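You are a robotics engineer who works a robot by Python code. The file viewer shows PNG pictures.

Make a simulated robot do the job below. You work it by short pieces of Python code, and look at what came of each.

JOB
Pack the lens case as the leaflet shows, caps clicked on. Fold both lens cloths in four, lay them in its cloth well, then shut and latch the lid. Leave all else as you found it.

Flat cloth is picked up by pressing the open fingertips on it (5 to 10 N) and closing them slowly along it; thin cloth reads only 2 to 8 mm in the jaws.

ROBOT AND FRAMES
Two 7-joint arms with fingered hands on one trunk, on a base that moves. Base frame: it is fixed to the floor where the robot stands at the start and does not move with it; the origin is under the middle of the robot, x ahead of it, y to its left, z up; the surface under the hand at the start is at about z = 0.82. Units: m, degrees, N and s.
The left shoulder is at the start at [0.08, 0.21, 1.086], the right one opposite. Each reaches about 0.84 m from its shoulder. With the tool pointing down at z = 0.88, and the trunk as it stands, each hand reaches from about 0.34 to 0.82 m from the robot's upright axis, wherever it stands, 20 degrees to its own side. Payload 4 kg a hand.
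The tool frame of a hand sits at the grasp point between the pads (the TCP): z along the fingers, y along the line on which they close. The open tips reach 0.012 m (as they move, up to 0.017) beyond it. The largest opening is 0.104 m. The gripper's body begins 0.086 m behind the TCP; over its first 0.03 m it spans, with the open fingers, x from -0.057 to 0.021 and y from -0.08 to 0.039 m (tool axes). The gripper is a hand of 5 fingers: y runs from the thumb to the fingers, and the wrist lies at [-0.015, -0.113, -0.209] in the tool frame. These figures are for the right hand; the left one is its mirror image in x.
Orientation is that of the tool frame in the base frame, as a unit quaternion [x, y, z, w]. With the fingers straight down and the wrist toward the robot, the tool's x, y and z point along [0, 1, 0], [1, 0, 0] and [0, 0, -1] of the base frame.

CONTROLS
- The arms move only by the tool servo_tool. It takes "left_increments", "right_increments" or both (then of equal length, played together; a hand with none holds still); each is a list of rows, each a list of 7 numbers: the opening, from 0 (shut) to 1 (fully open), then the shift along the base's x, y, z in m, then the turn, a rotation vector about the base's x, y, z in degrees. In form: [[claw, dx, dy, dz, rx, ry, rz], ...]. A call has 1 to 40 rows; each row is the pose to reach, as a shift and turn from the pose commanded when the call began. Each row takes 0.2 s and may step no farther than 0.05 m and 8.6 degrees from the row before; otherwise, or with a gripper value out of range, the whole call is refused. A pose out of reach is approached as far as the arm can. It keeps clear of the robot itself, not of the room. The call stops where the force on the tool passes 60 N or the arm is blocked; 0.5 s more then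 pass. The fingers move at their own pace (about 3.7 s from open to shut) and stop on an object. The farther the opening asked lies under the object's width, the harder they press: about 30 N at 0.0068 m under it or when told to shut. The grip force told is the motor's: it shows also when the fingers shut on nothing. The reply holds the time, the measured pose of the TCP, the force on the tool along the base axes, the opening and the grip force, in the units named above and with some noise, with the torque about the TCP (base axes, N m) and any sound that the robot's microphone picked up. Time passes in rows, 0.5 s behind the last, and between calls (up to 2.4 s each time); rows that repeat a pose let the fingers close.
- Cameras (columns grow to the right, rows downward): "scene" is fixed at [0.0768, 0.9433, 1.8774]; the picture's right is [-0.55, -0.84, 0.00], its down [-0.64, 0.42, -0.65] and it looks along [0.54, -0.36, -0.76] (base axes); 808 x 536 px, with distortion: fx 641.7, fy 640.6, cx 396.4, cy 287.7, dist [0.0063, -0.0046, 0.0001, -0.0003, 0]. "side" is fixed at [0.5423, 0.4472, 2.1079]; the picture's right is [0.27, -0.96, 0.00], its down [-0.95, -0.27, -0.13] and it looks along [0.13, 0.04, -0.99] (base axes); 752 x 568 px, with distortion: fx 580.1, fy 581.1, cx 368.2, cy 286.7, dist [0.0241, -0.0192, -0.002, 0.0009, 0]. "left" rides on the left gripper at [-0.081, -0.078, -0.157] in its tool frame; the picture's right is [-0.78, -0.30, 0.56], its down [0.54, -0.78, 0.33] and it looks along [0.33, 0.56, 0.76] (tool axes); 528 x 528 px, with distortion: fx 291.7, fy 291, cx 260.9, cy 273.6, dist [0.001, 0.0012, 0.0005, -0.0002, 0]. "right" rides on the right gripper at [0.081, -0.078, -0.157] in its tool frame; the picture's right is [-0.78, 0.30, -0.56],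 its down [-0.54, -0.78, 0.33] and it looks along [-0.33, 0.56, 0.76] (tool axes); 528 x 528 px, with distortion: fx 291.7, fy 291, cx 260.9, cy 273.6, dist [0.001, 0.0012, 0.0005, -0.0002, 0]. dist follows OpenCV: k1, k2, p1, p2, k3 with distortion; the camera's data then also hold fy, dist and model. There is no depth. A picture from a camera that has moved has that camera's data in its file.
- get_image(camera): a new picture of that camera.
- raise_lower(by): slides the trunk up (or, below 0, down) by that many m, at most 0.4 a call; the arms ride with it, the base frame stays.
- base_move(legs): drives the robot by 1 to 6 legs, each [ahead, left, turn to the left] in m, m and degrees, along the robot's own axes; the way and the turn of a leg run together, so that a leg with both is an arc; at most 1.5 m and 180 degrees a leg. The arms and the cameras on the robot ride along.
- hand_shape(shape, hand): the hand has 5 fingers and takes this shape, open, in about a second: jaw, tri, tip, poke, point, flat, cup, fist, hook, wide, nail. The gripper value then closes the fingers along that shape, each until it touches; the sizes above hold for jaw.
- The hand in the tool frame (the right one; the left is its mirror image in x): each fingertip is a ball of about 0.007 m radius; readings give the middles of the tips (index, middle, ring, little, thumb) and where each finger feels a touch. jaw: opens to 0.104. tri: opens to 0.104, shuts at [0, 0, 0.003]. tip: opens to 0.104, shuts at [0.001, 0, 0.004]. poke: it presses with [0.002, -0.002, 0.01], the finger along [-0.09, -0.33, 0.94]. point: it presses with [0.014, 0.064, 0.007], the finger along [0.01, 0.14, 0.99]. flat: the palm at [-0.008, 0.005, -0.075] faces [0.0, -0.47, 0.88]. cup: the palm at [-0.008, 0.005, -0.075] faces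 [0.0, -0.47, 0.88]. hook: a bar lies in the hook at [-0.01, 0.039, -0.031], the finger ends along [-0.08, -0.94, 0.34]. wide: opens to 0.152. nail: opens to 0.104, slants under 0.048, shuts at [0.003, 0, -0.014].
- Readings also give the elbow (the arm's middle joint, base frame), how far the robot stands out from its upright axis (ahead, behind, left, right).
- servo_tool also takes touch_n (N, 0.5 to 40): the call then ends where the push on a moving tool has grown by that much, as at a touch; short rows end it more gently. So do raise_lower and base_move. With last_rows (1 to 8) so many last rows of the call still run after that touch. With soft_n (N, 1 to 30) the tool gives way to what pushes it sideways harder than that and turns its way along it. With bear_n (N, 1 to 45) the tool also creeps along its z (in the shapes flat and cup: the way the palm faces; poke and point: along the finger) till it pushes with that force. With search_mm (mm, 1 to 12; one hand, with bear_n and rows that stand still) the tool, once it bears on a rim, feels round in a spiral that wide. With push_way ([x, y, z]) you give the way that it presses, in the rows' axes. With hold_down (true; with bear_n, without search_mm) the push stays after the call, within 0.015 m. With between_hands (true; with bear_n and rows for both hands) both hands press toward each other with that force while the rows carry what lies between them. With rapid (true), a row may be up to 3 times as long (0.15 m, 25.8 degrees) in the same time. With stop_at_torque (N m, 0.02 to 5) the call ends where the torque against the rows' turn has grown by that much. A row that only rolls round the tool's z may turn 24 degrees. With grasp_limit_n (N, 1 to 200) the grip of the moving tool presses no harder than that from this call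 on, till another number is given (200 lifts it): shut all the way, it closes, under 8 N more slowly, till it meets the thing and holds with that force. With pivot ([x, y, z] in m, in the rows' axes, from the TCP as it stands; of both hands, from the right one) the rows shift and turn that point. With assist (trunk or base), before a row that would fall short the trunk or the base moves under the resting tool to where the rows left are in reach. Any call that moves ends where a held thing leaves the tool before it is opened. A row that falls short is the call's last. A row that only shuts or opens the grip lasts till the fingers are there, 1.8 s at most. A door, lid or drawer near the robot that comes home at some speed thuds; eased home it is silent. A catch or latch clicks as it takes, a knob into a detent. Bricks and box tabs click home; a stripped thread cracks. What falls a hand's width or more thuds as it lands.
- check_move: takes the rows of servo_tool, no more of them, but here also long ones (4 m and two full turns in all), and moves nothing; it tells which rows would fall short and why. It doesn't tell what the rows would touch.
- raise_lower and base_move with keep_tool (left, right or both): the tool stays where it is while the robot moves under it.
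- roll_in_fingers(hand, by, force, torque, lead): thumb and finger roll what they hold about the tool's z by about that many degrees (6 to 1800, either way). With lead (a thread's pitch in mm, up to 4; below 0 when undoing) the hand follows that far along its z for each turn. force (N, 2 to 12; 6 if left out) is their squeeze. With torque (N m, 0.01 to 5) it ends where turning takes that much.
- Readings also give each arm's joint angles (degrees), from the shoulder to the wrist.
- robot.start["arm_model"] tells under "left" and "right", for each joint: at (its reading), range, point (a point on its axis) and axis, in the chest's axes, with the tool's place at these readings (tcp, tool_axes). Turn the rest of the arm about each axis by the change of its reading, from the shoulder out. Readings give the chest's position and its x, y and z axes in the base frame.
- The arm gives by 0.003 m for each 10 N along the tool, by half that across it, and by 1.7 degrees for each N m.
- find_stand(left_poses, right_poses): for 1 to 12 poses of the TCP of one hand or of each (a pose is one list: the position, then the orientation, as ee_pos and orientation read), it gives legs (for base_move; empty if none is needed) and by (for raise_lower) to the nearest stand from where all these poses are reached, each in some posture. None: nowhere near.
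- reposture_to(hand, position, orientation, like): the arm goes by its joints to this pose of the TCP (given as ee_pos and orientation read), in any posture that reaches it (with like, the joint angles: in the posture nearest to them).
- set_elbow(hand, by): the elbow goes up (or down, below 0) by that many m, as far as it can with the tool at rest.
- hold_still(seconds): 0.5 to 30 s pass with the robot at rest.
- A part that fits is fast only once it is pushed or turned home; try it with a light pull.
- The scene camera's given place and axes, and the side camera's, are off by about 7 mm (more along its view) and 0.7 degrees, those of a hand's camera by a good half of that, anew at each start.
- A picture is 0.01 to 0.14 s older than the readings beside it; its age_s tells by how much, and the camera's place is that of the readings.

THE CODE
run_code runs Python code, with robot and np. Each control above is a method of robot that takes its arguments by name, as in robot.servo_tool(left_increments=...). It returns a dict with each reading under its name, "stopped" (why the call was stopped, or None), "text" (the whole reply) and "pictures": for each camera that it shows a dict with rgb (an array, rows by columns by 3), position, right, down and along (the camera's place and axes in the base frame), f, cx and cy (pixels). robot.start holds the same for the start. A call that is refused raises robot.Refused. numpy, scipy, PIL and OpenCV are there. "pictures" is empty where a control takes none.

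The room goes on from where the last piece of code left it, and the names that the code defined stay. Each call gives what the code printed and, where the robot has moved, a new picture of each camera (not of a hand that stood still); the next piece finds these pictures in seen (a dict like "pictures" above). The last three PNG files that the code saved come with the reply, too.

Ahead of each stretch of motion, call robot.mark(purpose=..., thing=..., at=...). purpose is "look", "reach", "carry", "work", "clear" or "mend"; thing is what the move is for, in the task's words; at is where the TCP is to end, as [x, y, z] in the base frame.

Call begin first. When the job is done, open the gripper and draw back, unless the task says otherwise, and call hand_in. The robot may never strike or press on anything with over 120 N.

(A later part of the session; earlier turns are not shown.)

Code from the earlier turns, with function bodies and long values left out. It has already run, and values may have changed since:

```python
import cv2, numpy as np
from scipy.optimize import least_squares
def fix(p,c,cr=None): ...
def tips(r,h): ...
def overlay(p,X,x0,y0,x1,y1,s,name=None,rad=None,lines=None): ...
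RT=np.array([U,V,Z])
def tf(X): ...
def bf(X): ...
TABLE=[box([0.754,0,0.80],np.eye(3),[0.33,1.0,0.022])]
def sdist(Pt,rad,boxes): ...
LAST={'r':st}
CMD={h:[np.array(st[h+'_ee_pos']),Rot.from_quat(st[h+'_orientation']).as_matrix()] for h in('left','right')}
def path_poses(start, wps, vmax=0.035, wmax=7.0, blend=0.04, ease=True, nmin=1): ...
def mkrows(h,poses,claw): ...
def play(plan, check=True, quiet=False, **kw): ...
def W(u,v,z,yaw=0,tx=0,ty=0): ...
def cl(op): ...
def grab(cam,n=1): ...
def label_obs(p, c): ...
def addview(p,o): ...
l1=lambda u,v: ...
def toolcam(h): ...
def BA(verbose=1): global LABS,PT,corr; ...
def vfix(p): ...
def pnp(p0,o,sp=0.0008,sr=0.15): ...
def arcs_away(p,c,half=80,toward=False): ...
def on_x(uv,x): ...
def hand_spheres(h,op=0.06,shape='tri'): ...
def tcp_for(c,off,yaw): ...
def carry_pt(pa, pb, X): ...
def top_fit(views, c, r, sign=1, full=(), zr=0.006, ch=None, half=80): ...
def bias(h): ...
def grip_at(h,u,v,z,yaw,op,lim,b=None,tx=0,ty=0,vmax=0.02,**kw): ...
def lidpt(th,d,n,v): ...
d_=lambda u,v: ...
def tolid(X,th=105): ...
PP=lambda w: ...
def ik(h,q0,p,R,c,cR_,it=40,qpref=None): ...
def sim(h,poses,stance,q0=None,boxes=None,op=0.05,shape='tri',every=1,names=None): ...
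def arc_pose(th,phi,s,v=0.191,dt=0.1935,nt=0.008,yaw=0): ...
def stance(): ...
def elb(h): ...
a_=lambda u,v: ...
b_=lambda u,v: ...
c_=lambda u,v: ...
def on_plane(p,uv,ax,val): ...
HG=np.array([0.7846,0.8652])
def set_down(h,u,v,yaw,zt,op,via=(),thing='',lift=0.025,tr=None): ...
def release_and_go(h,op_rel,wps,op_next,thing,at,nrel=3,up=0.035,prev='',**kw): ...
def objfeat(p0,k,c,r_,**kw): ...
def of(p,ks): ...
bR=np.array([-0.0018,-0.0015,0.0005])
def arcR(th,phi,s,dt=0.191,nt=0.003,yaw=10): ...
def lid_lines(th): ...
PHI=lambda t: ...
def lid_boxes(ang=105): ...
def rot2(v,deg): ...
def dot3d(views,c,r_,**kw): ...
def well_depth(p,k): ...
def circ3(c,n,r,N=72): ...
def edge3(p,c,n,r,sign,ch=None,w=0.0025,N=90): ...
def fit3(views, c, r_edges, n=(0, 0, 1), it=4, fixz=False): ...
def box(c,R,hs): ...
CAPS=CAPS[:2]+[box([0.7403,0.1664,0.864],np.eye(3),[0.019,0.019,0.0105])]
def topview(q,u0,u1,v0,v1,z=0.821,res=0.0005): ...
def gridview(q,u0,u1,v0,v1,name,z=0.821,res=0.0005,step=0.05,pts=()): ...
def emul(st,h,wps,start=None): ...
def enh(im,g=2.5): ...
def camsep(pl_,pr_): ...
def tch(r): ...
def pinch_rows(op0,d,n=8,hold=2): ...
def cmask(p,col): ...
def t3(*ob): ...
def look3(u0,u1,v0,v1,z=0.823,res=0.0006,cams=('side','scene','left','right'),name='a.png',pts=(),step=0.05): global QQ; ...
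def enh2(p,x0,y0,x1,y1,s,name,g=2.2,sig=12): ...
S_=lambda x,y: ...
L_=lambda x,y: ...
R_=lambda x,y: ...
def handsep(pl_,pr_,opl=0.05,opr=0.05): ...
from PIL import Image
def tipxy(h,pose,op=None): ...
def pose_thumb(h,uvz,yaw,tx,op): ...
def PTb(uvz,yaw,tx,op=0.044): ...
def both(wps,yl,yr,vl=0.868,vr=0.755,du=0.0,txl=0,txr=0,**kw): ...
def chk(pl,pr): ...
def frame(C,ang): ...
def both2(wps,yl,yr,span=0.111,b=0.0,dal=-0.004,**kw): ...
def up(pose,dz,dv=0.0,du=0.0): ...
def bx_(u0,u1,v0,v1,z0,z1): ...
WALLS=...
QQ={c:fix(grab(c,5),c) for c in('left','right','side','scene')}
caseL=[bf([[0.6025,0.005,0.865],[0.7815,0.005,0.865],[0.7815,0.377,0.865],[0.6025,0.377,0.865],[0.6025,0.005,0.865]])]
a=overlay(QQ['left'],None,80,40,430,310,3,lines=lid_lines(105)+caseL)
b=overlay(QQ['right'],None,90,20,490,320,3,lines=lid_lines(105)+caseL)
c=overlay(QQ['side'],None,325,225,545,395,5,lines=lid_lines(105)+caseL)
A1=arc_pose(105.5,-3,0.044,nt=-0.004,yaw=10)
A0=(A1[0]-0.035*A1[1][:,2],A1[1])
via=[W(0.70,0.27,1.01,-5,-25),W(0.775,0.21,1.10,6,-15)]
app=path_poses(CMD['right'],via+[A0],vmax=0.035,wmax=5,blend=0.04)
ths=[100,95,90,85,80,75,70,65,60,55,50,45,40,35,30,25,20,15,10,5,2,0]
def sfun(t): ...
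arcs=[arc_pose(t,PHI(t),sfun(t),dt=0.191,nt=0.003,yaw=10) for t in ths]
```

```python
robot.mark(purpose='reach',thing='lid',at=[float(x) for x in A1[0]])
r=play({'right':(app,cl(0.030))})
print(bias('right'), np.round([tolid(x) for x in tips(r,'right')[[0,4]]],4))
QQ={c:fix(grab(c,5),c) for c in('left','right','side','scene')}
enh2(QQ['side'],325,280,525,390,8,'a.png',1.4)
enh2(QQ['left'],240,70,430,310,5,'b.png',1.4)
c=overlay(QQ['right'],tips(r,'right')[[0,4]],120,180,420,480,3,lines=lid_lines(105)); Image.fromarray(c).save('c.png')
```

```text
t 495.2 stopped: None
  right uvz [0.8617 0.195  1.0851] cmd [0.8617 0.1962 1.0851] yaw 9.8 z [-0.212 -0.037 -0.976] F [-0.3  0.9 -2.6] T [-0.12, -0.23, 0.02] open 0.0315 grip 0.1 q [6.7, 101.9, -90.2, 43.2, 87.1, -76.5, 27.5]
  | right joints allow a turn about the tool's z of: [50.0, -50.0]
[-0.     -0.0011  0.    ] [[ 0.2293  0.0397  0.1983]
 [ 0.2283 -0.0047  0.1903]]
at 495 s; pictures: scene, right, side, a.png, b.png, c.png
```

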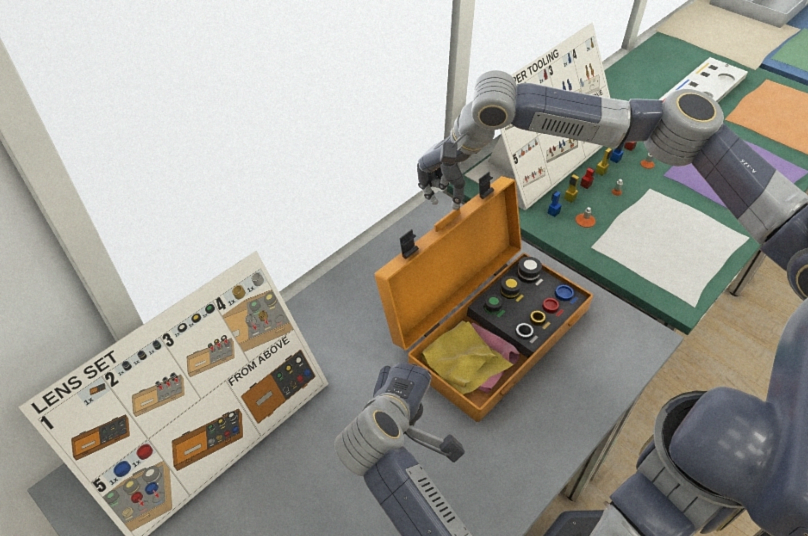

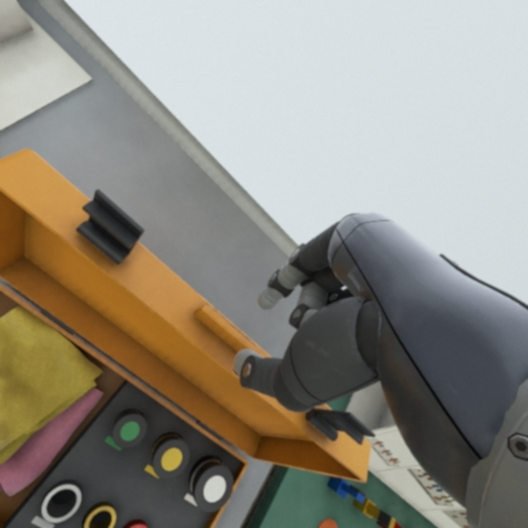

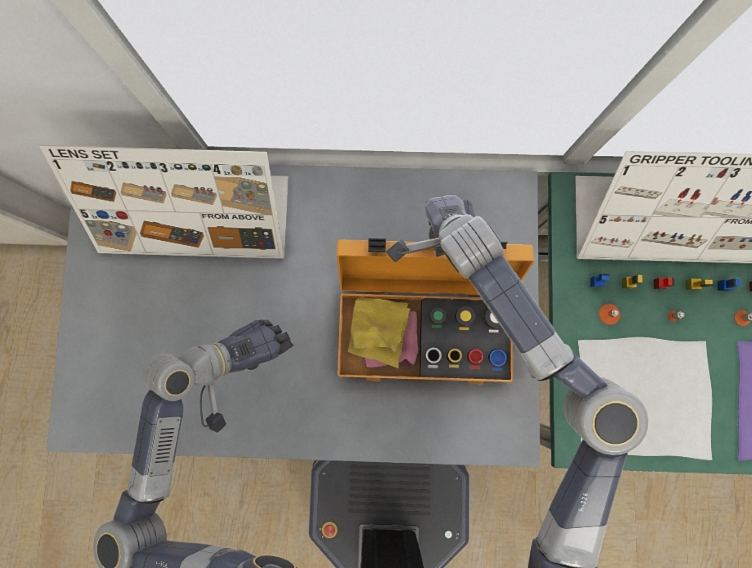

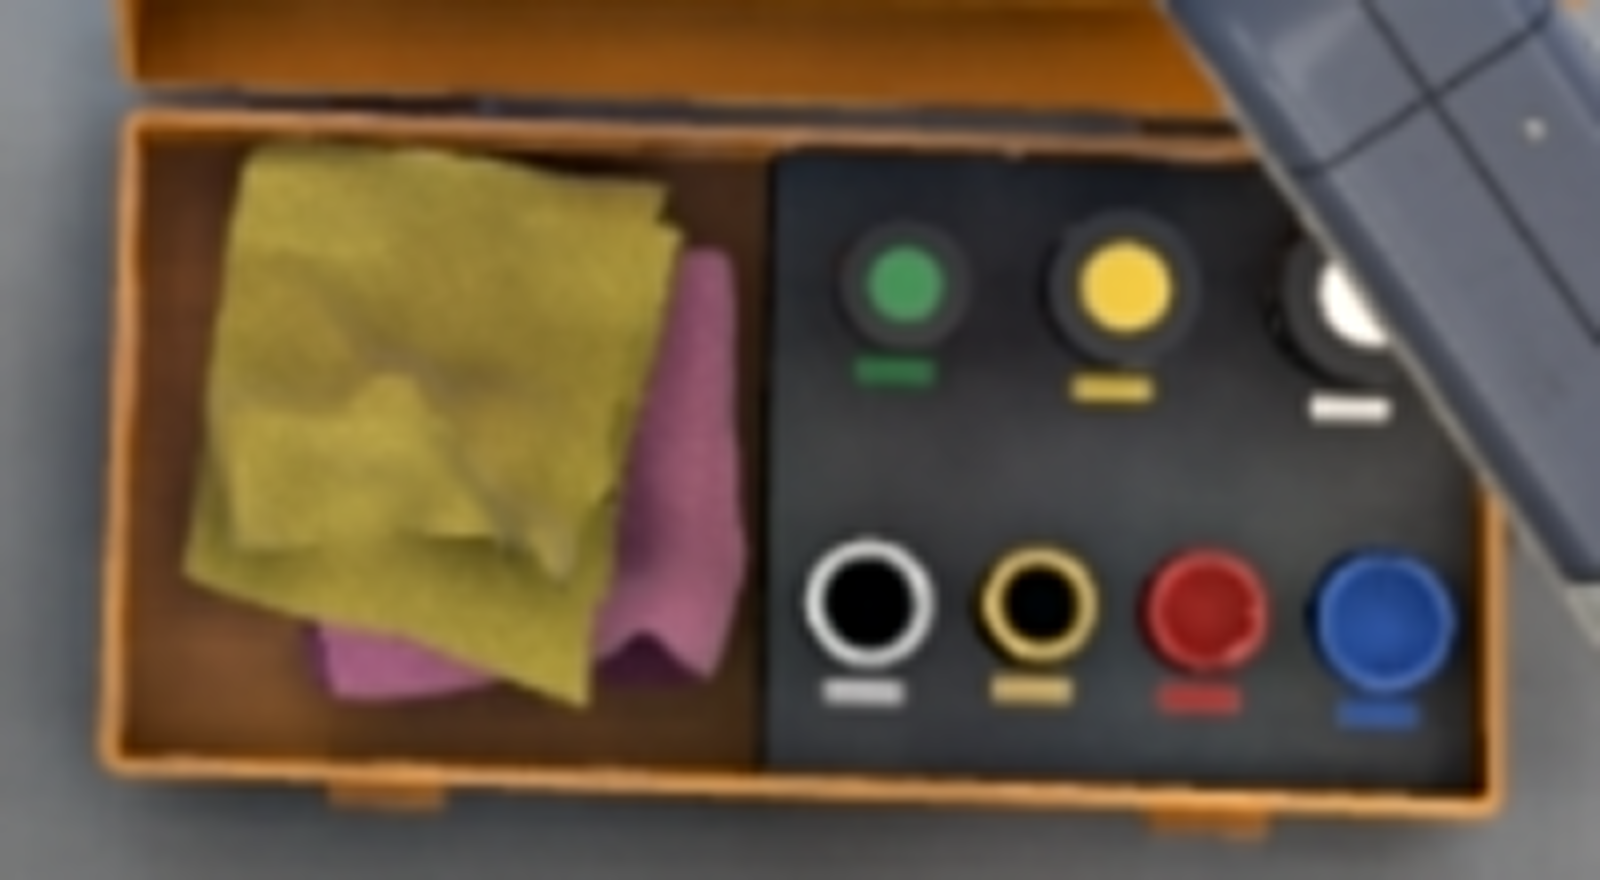

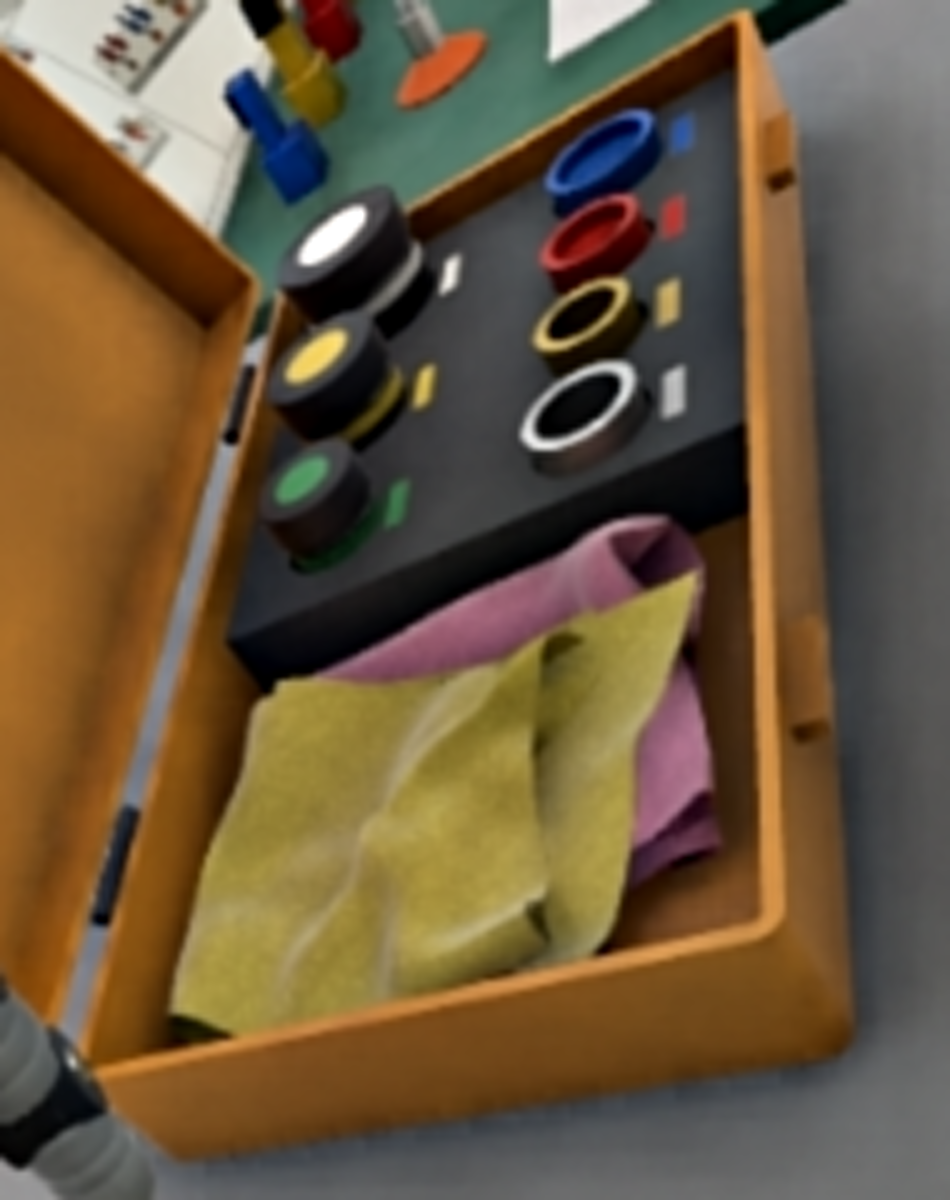

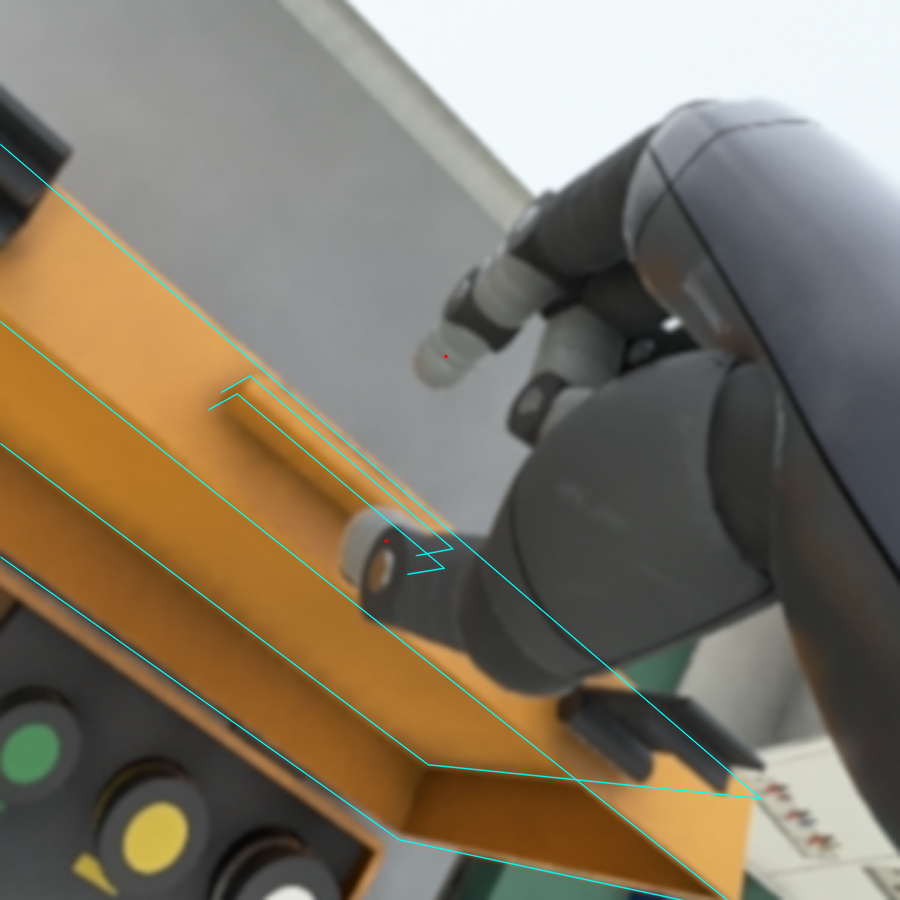

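```python
def arcb(th,s,dt,nt,b,phi=None):
    p,R=arc_pose(th,PHI(th) if phi is None else phi,s,dt=dt,nt=nt,yaw=10); return (p-bf(b),R)
b=bias('right')
dn=path_poses(CMD['right'],[arcb(105.3,0.044,0.1925,-0.003,b)],vmax=0.012)
cage=[arcb(105.3,s,0.1925,n,b) for s,n in((0.038,0.0),(0.032,0.003),(0.027,0.0048),(0.027,0.0048))]
r=play({'right':(dn+cage,[cl(0.030)]*len(dn)+[cl(0.0125)]*4)})
print(np.round([tolid(x) for x in tips(r,'right')[[0,4]]],4)); tch(r)
robot.mark(purpose='work',thing='lid',at=[float(x) for x in arcb(0,0.08,0.191,0.0,b)[0]])
ths=[104,101.5,98,94.5,91,87.5,84,81,78,75,72,69,66.5,65]
r=play({'right':([arcb(t,0.027,0.192,0.0048,b) for t in ths],cl(0.0125))})
print(bias('right'),np.round([tolid(x,65) for x in tips(r,'right')[[0,4]]],4)); tch(r)
QQ={c:fix(grab(c,4),c) for c in('left','right')}
a=overlay(QQ['right'],tips(r,'right')[[0,4]],170,230,370,430,5,lines=lid_lines(65)); Image.fromarray(a).save('a.png')
a=overlay(QQ['left'],tips(r,'right')[[0,4]],130,0,430,310,3,lines=lid_lines(65)); Image.fromarray(a).save('b.png')
```

```text
t 498.5 stopped: None
  right uvz [0.8541 0.1934 1.0491] cmd [0.8537 0.1945 1.0496] yaw 9.6 z [-0.211 -0.038 -0.977] F [-0.1 -0.6 -1.3] T [0.15, 0.13, 0.17] open 0.0137 grip 0.1 q [9.4, 99.2, -92.7, 49.0, 86.1, -72.6, 31.2]
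  | right joints allow a turn about the tool's z of: [60.0, -60.0]
[[0.1926 0.0321 0.1968]
 [0.192  0.005  0.1907]]
t 501.6 stopped: None
  right uvz [0.7195 0.1932 1.0495] cmd [0.7194 0.1942 1.0484] yaw 9.8 z [ 0.326  0.058 -0.944] F [-0.3 -1.6  0.1] T [0.44, -0.08, 0.22] open 0.0099 grip 0.1 q [32.2, 102.9, -99.0, 114.7, 39.2, -66.4, 90.8]
  | right joints allow a turn about the tool's z of: [110.0, -10.0]
[ 0.0001 -0.001   0.0011] [[0.1891 0.0312 0.1955]
 [0.1928 0.005  0.1911]]
right_touch: [[0.0023, 0.0141, 0.012], -, -, -, -]
at 502 s; pictures: scene, right, side, a.png, b.png
```

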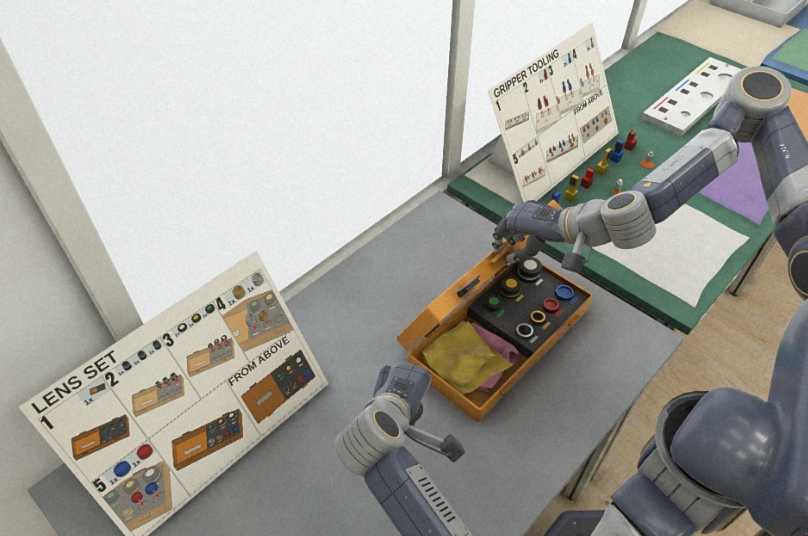

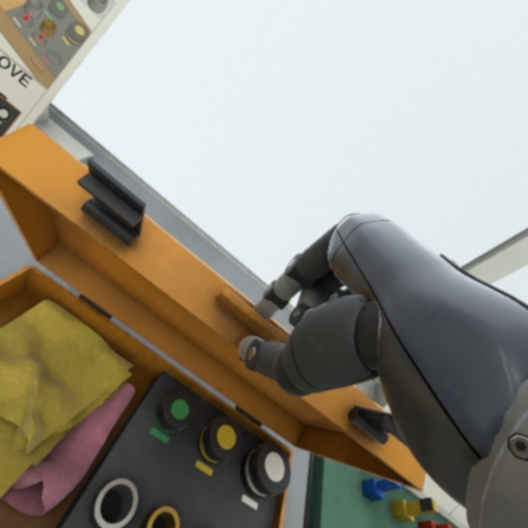

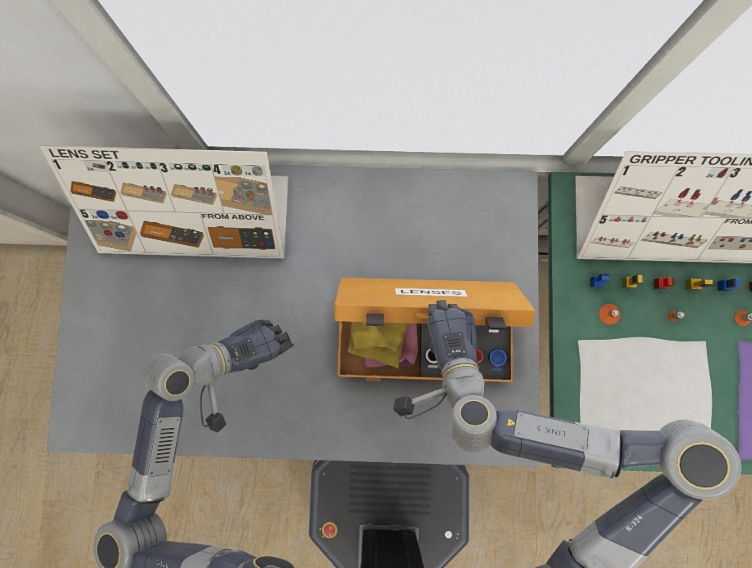

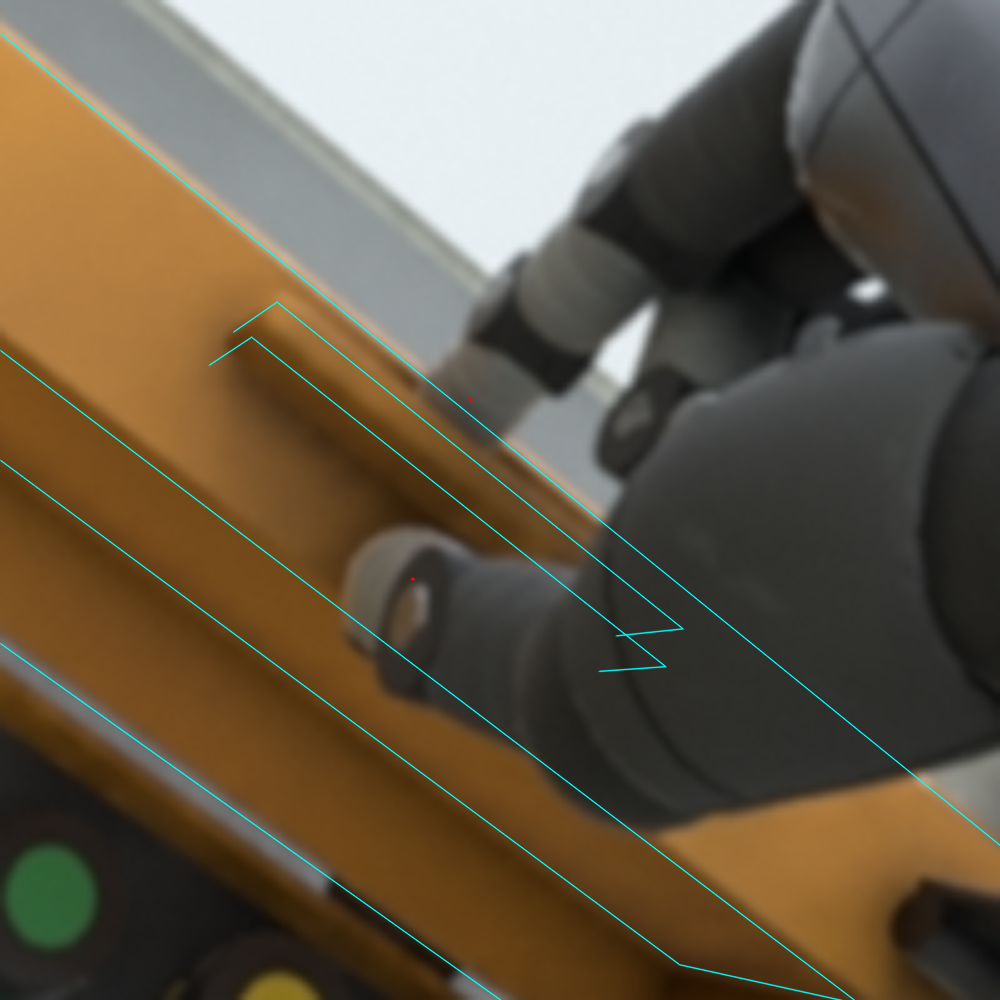

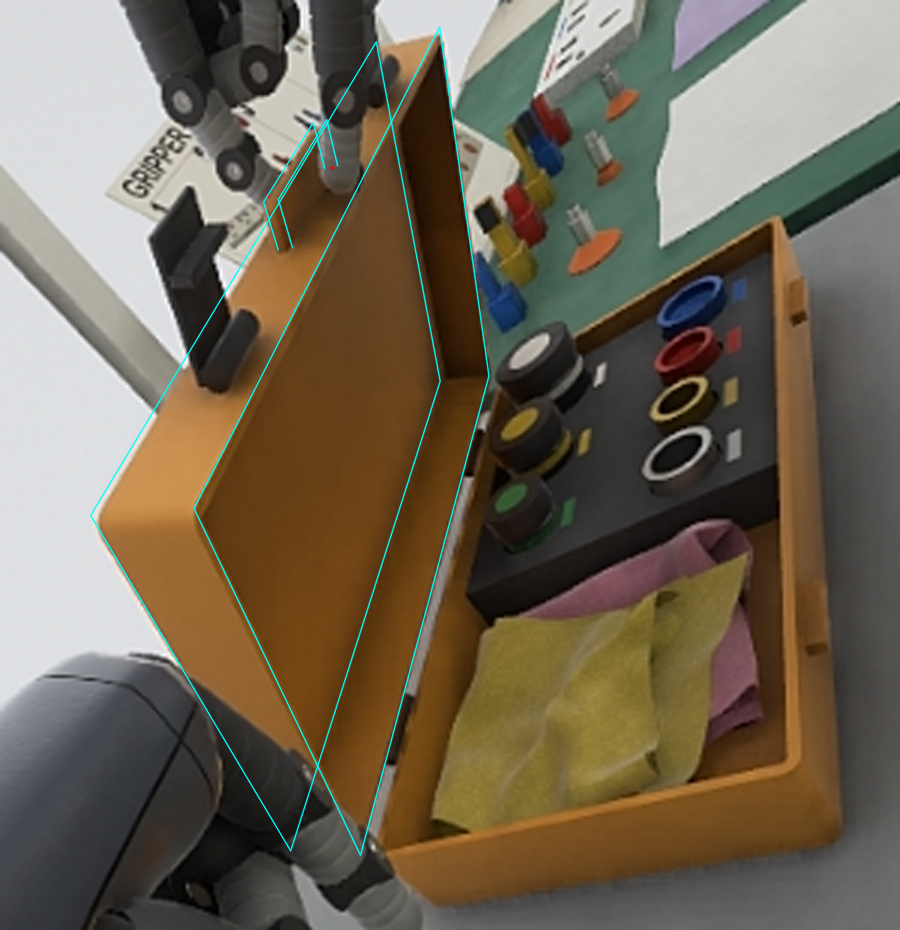

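```python
b=np.array([0.0002,-0.001,0.0004])
ths=np.array([64,62.5,61,59.5,58,56,54,52,50,48,46,44])
ss=np.interp(np.arange(12),[-1,10],[0.028,0.080])
ps=[arcb(t,s,0.191,np.interp(t,[44,65],[0.003,0.0048]),b) for t,s in zip(ths,ss)]
rest=[arcb(t,0.08,0.191,0.002,b) for t in (40,35,30,25,20,15,10,5,2,0)]
print(robot.check_move(right_increments=mkrows('right',ps+rest,0.3))['text'].split('\n')[0])
r=play({'right':(ps,[cl(s-0.015) for s in ss])})
print(bias('right'),np.round([tolid(x,44) for x in tips(r,'right')[[0,4]]],4)); tch(r)
QQ={c:fix(grab(c,4),c) for c in('left','right')}
a=overlay(QQ['right'],tips(r,'right')[[0,4]],130,270,330,470,5,lines=lid_lines(43)); Image.fromarray(a).save('a.png')
a=overlay(QQ['left'],tips(r,'right')[[0,4]],180,0,430,310,3,lines=lid_lines(43)); Image.fromarray(a).save('b.png')
```

```text
every row is in reach
t 504.4 stopped: None
  right uvz [0.6811 0.1971 1.0246] cmd [0.6816 0.1977 1.0225] yaw 9.7 z [ 0.507  0.089 -0.858] F [-0.7  0.1  2.7] T [0.34, -0.27, 0.12] open 0.0669 grip 0.0 q [29.5, 93.7, -110.3, 125.3, 11.0, -80.0, 106.4]
  | right joints allow a turn about the tool's z of: [80.0, -20.0]
[-0.0005 -0.0006  0.0021] [[0.1711 0.0831 0.2022]
 [0.1923 0.0031 0.1915]]
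right_touch: [[0.002, 0.0449, 0.01], -, -, -, -]
at 504 s; pictures: scene, right, side, a.png, b.png
```

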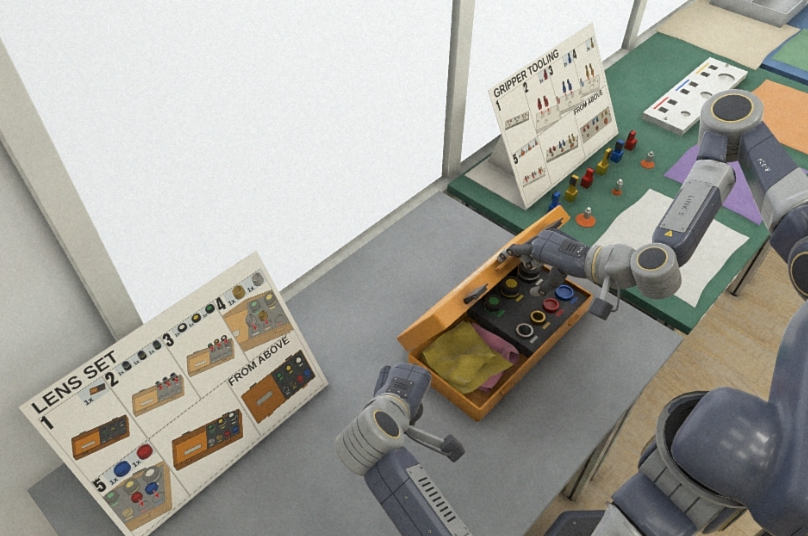

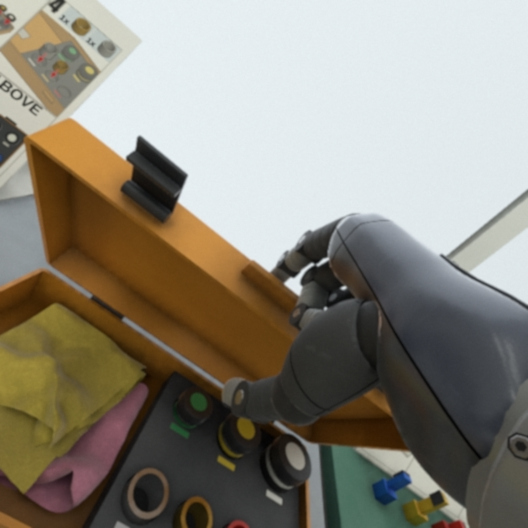

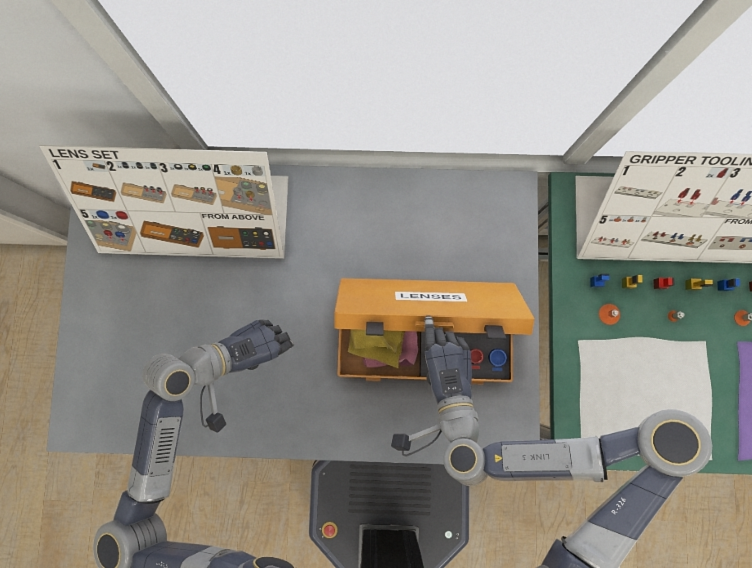

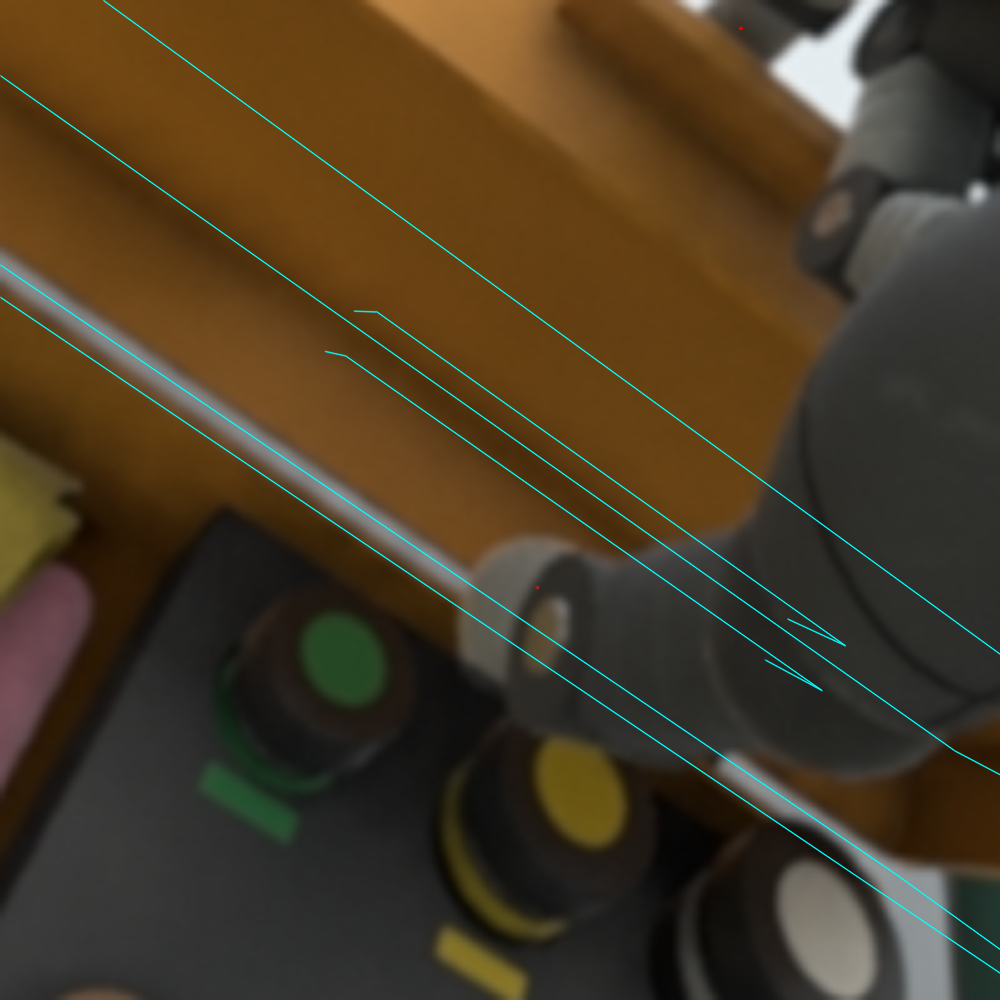

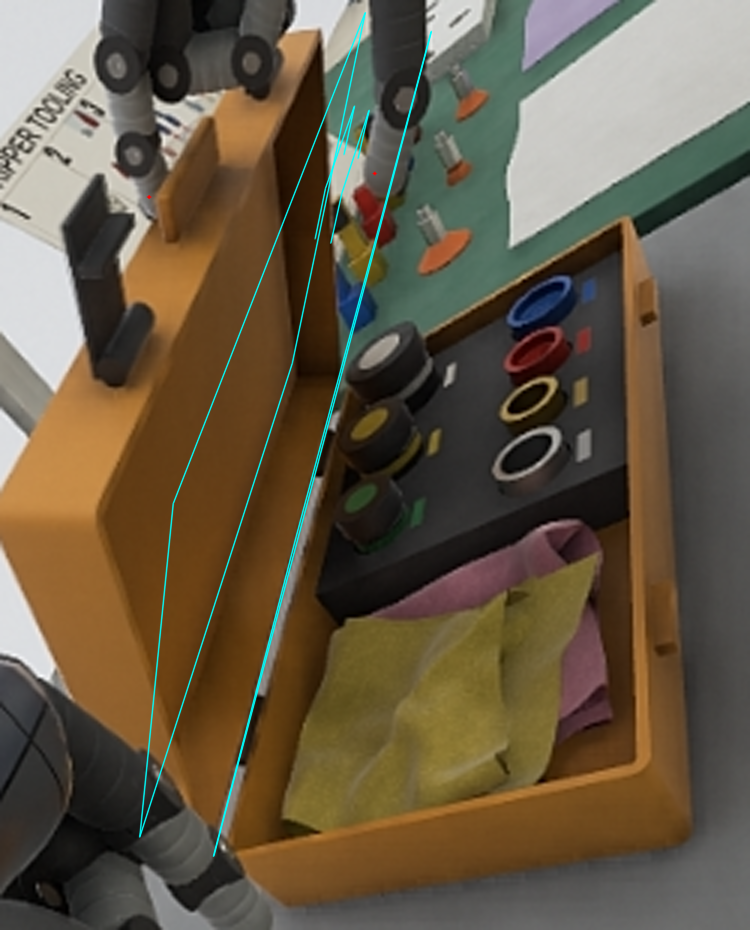

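```python
r=LAST['r']
for t in (58,59,60,61,62): print(t,np.round([tolid(x,t) for x in tips(r,'right')[[0,4,1]]],4).tolist())
a=overlay(QQ['left'],tips(r,'right')[[0,4]],160,0,330,200,5,lines=lid_lines(60)); Image.fromarray(a).save('b.png')
a=overlay(QQ['right'],tips(r,'right')[[0,4]],170,200,370,420,5,lines=lid_lines(60)); Image.fromarray(a).save('a.png')
print(r['right_fingertips'])
```

```text
58 [[0.1861, 0.0393, 0.2022], [0.1873, -0.0435, 0.1915], [0.2368, -0.0035, 0.1838]]
59 [[0.1868, 0.036, 0.2022], [0.1865, -0.0468, 0.1915], [0.2367, -0.0077, 0.1838]]
60 [[0.1874, 0.0328, 0.2022], [0.1857, -0.0501, 0.1915], [0.2366, -0.0118, 0.1838]]
61 [[0.1879, 0.0295, 0.2022], [0.1848, -0.0533, 0.1915], [0.2363, -0.0159, 0.1838]]
62 [[0.1884, 0.0262, 0.2022], [0.1838, -0.0565, 0.1915], [0.236, -0.02, 0.1838]]
[[-0.0014, 0.0429, 0.0033], [-0.0088, -0.0027, -0.0478], [-0.0246, -0.007, -0.0554], [-0.0366, -0.0078, -0.0625], [0.0, -0.0406, 0.0032]]
at 504 s; pictures: b.png, a.png
```

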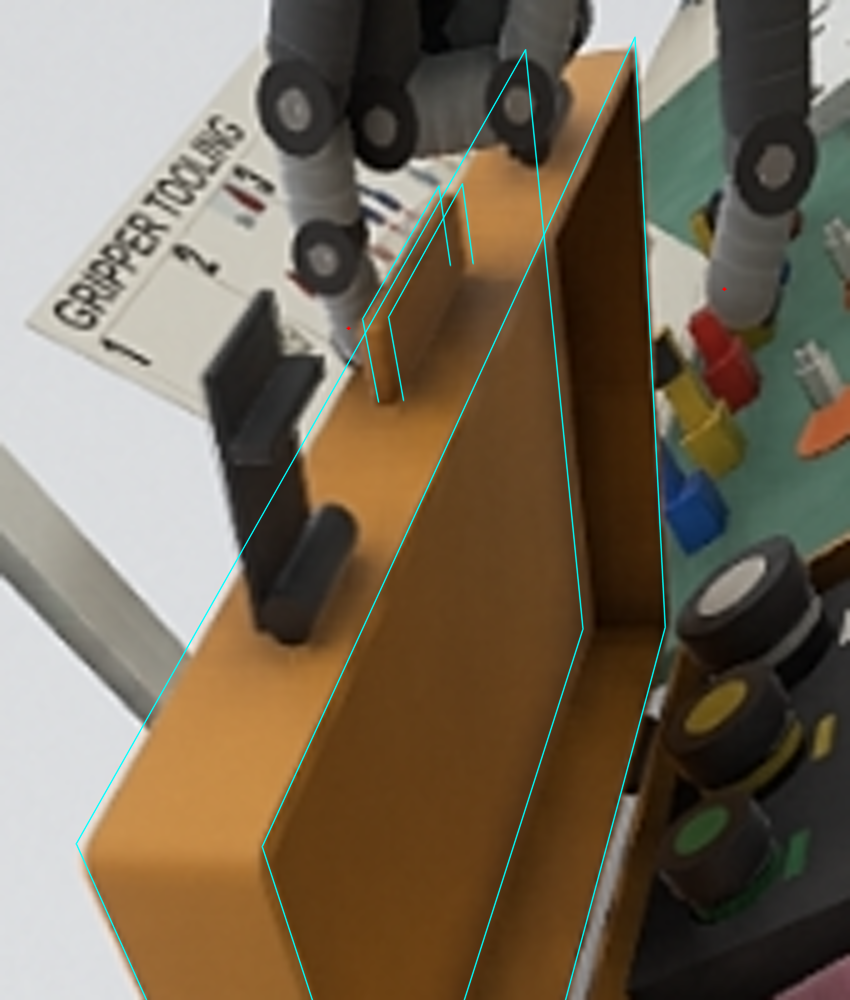

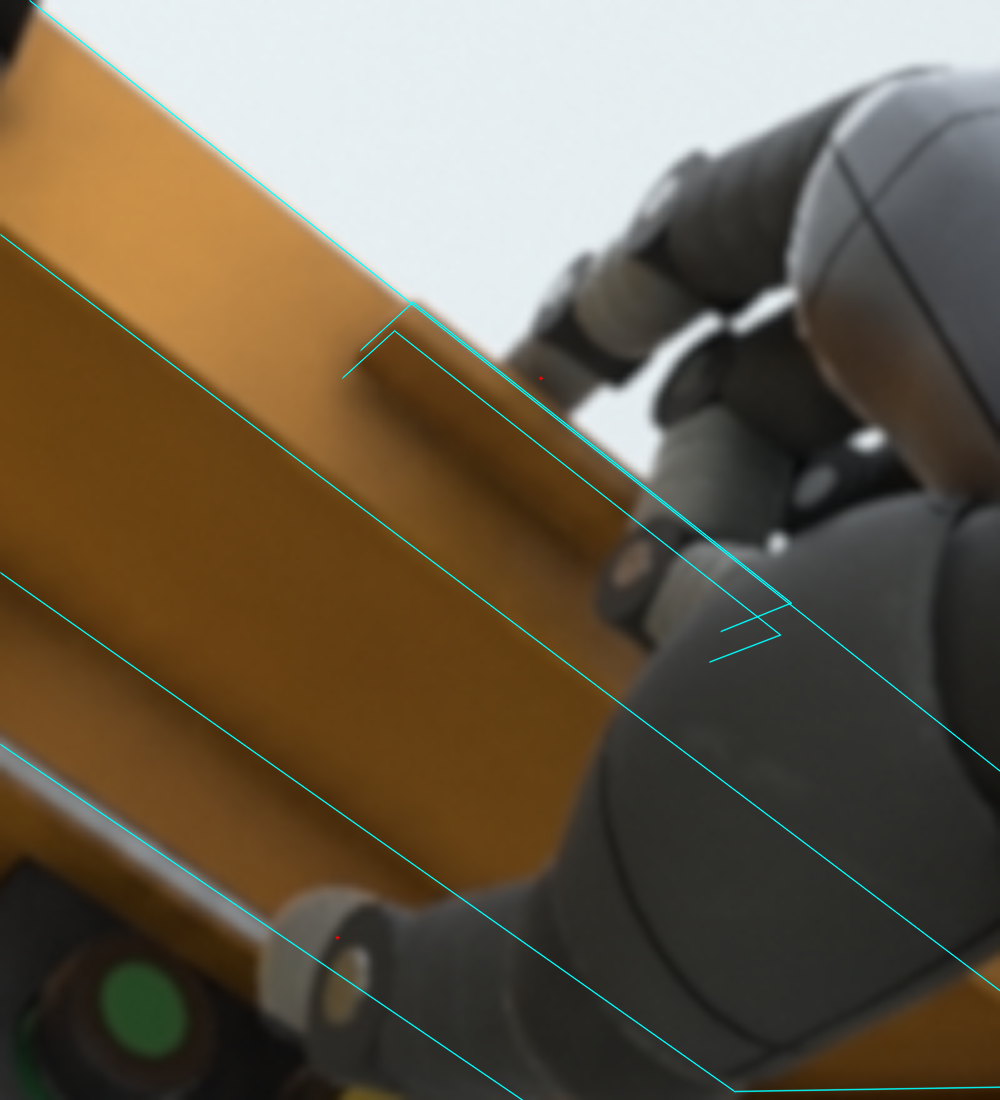

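```python
def idx_of(pose,s): return tf(pose[0]+pose[1]@np.array([0,s/2,0.003]))
I0=idx_of(CMD['right'],0.08)
ps=[];ss=[]
for t in np.linspace(44,59.6,11)[1:]:
    f=lambda x:(idx_of(arcb(t,x[1],0.191,0.003,b,phi=x[0]),x[1])-I0)[[0,2]]
    x=least_squares(f,[10,0.05],x_scale=[100,0.1]).x; ps.append(arcb(t,x[1],0.191,0.003,b,phi=x[0])); ss.append(x[1]); print(round(t,1),np.round(x,4))
ps+= [ps[-1]]; ss+=[ss[-1]]
ph0=x[0]
for ph in np.linspace(ph0,-4,6)[1:]: ps.append(arcb(59.6,ss[-1],0.191,0.003,b,phi=ph)); ss.append(ss[-1])
robot.mark(purpose='mend',thing='lid',at=[float(v) for v in ps[-1][0]])
r=play({'right':(ps,[cl(s-0.015) for s in ss])})
print(bias('right'),np.round([tolid(x,59) for x in tips(r,'right')[[0,4]]],4)); tch(r)
QQ={c:fix(grab(c,4),c) for c in('left','right')}
a=overlay(QQ['left'],tips(r,'right')[[0,4]],160,0,330,200,5,lines=lid_lines(58.5)); Image.fromarray(a).save('b.png')
a=overlay(QQ['right'],tips(r,'right')[[0,4]],170,220,370,420,5,lines=lid_lines(58.5)); Image.fromarray(a).save('a.png')
```

```text
45.6 [14.9748  0.0749]
47.1 [14.3726  0.0698]
48.7 [13.7993  0.0647]
50.2 [13.2622  0.0596]
51.8 [12.772   0.0544]
53.4 [12.3436  0.0493]
54.9 [11.9987  0.0441]
56.5 [11.7709  0.0389]
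58.0 [11.7145  0.0338]
59.6 [11.9226  0.0286]
t 508.0 stopped: stopped in row 16 (right hand): the held thing left the tool; the commanded pose is now the measured one
  right uvz [0.7009 0.1921 1.0404] cmd [0.7009 0.1921 1.0404] yaw 10.0 z [ 0.539  0.094 -0.837] F [ 0.1 -0.1 -2.1] T [0.12, -0.1, 0.19] open 0.0144 grip 9.2 q [31.7, 96.2, -108.7, 123.9, 11.0, -76.4, 105.5]
  | right joints allow a turn about the tool's z of: [80.0, -20.0]
  | stopped in row 16 (right hand): the held thing left the tool; the commanded pose is now the measured one
[0. 0. 0.] [[0.1916 0.0268 0.1963]
 [0.1924 0.0088 0.192 ]]
right_touch: [[0.0028, 0.0035, 0.0019], -, -, -, [-0.0006, -0.004, 0.0013]]
at 508 s; pictures: scene, right, side, b.png, a.png
```

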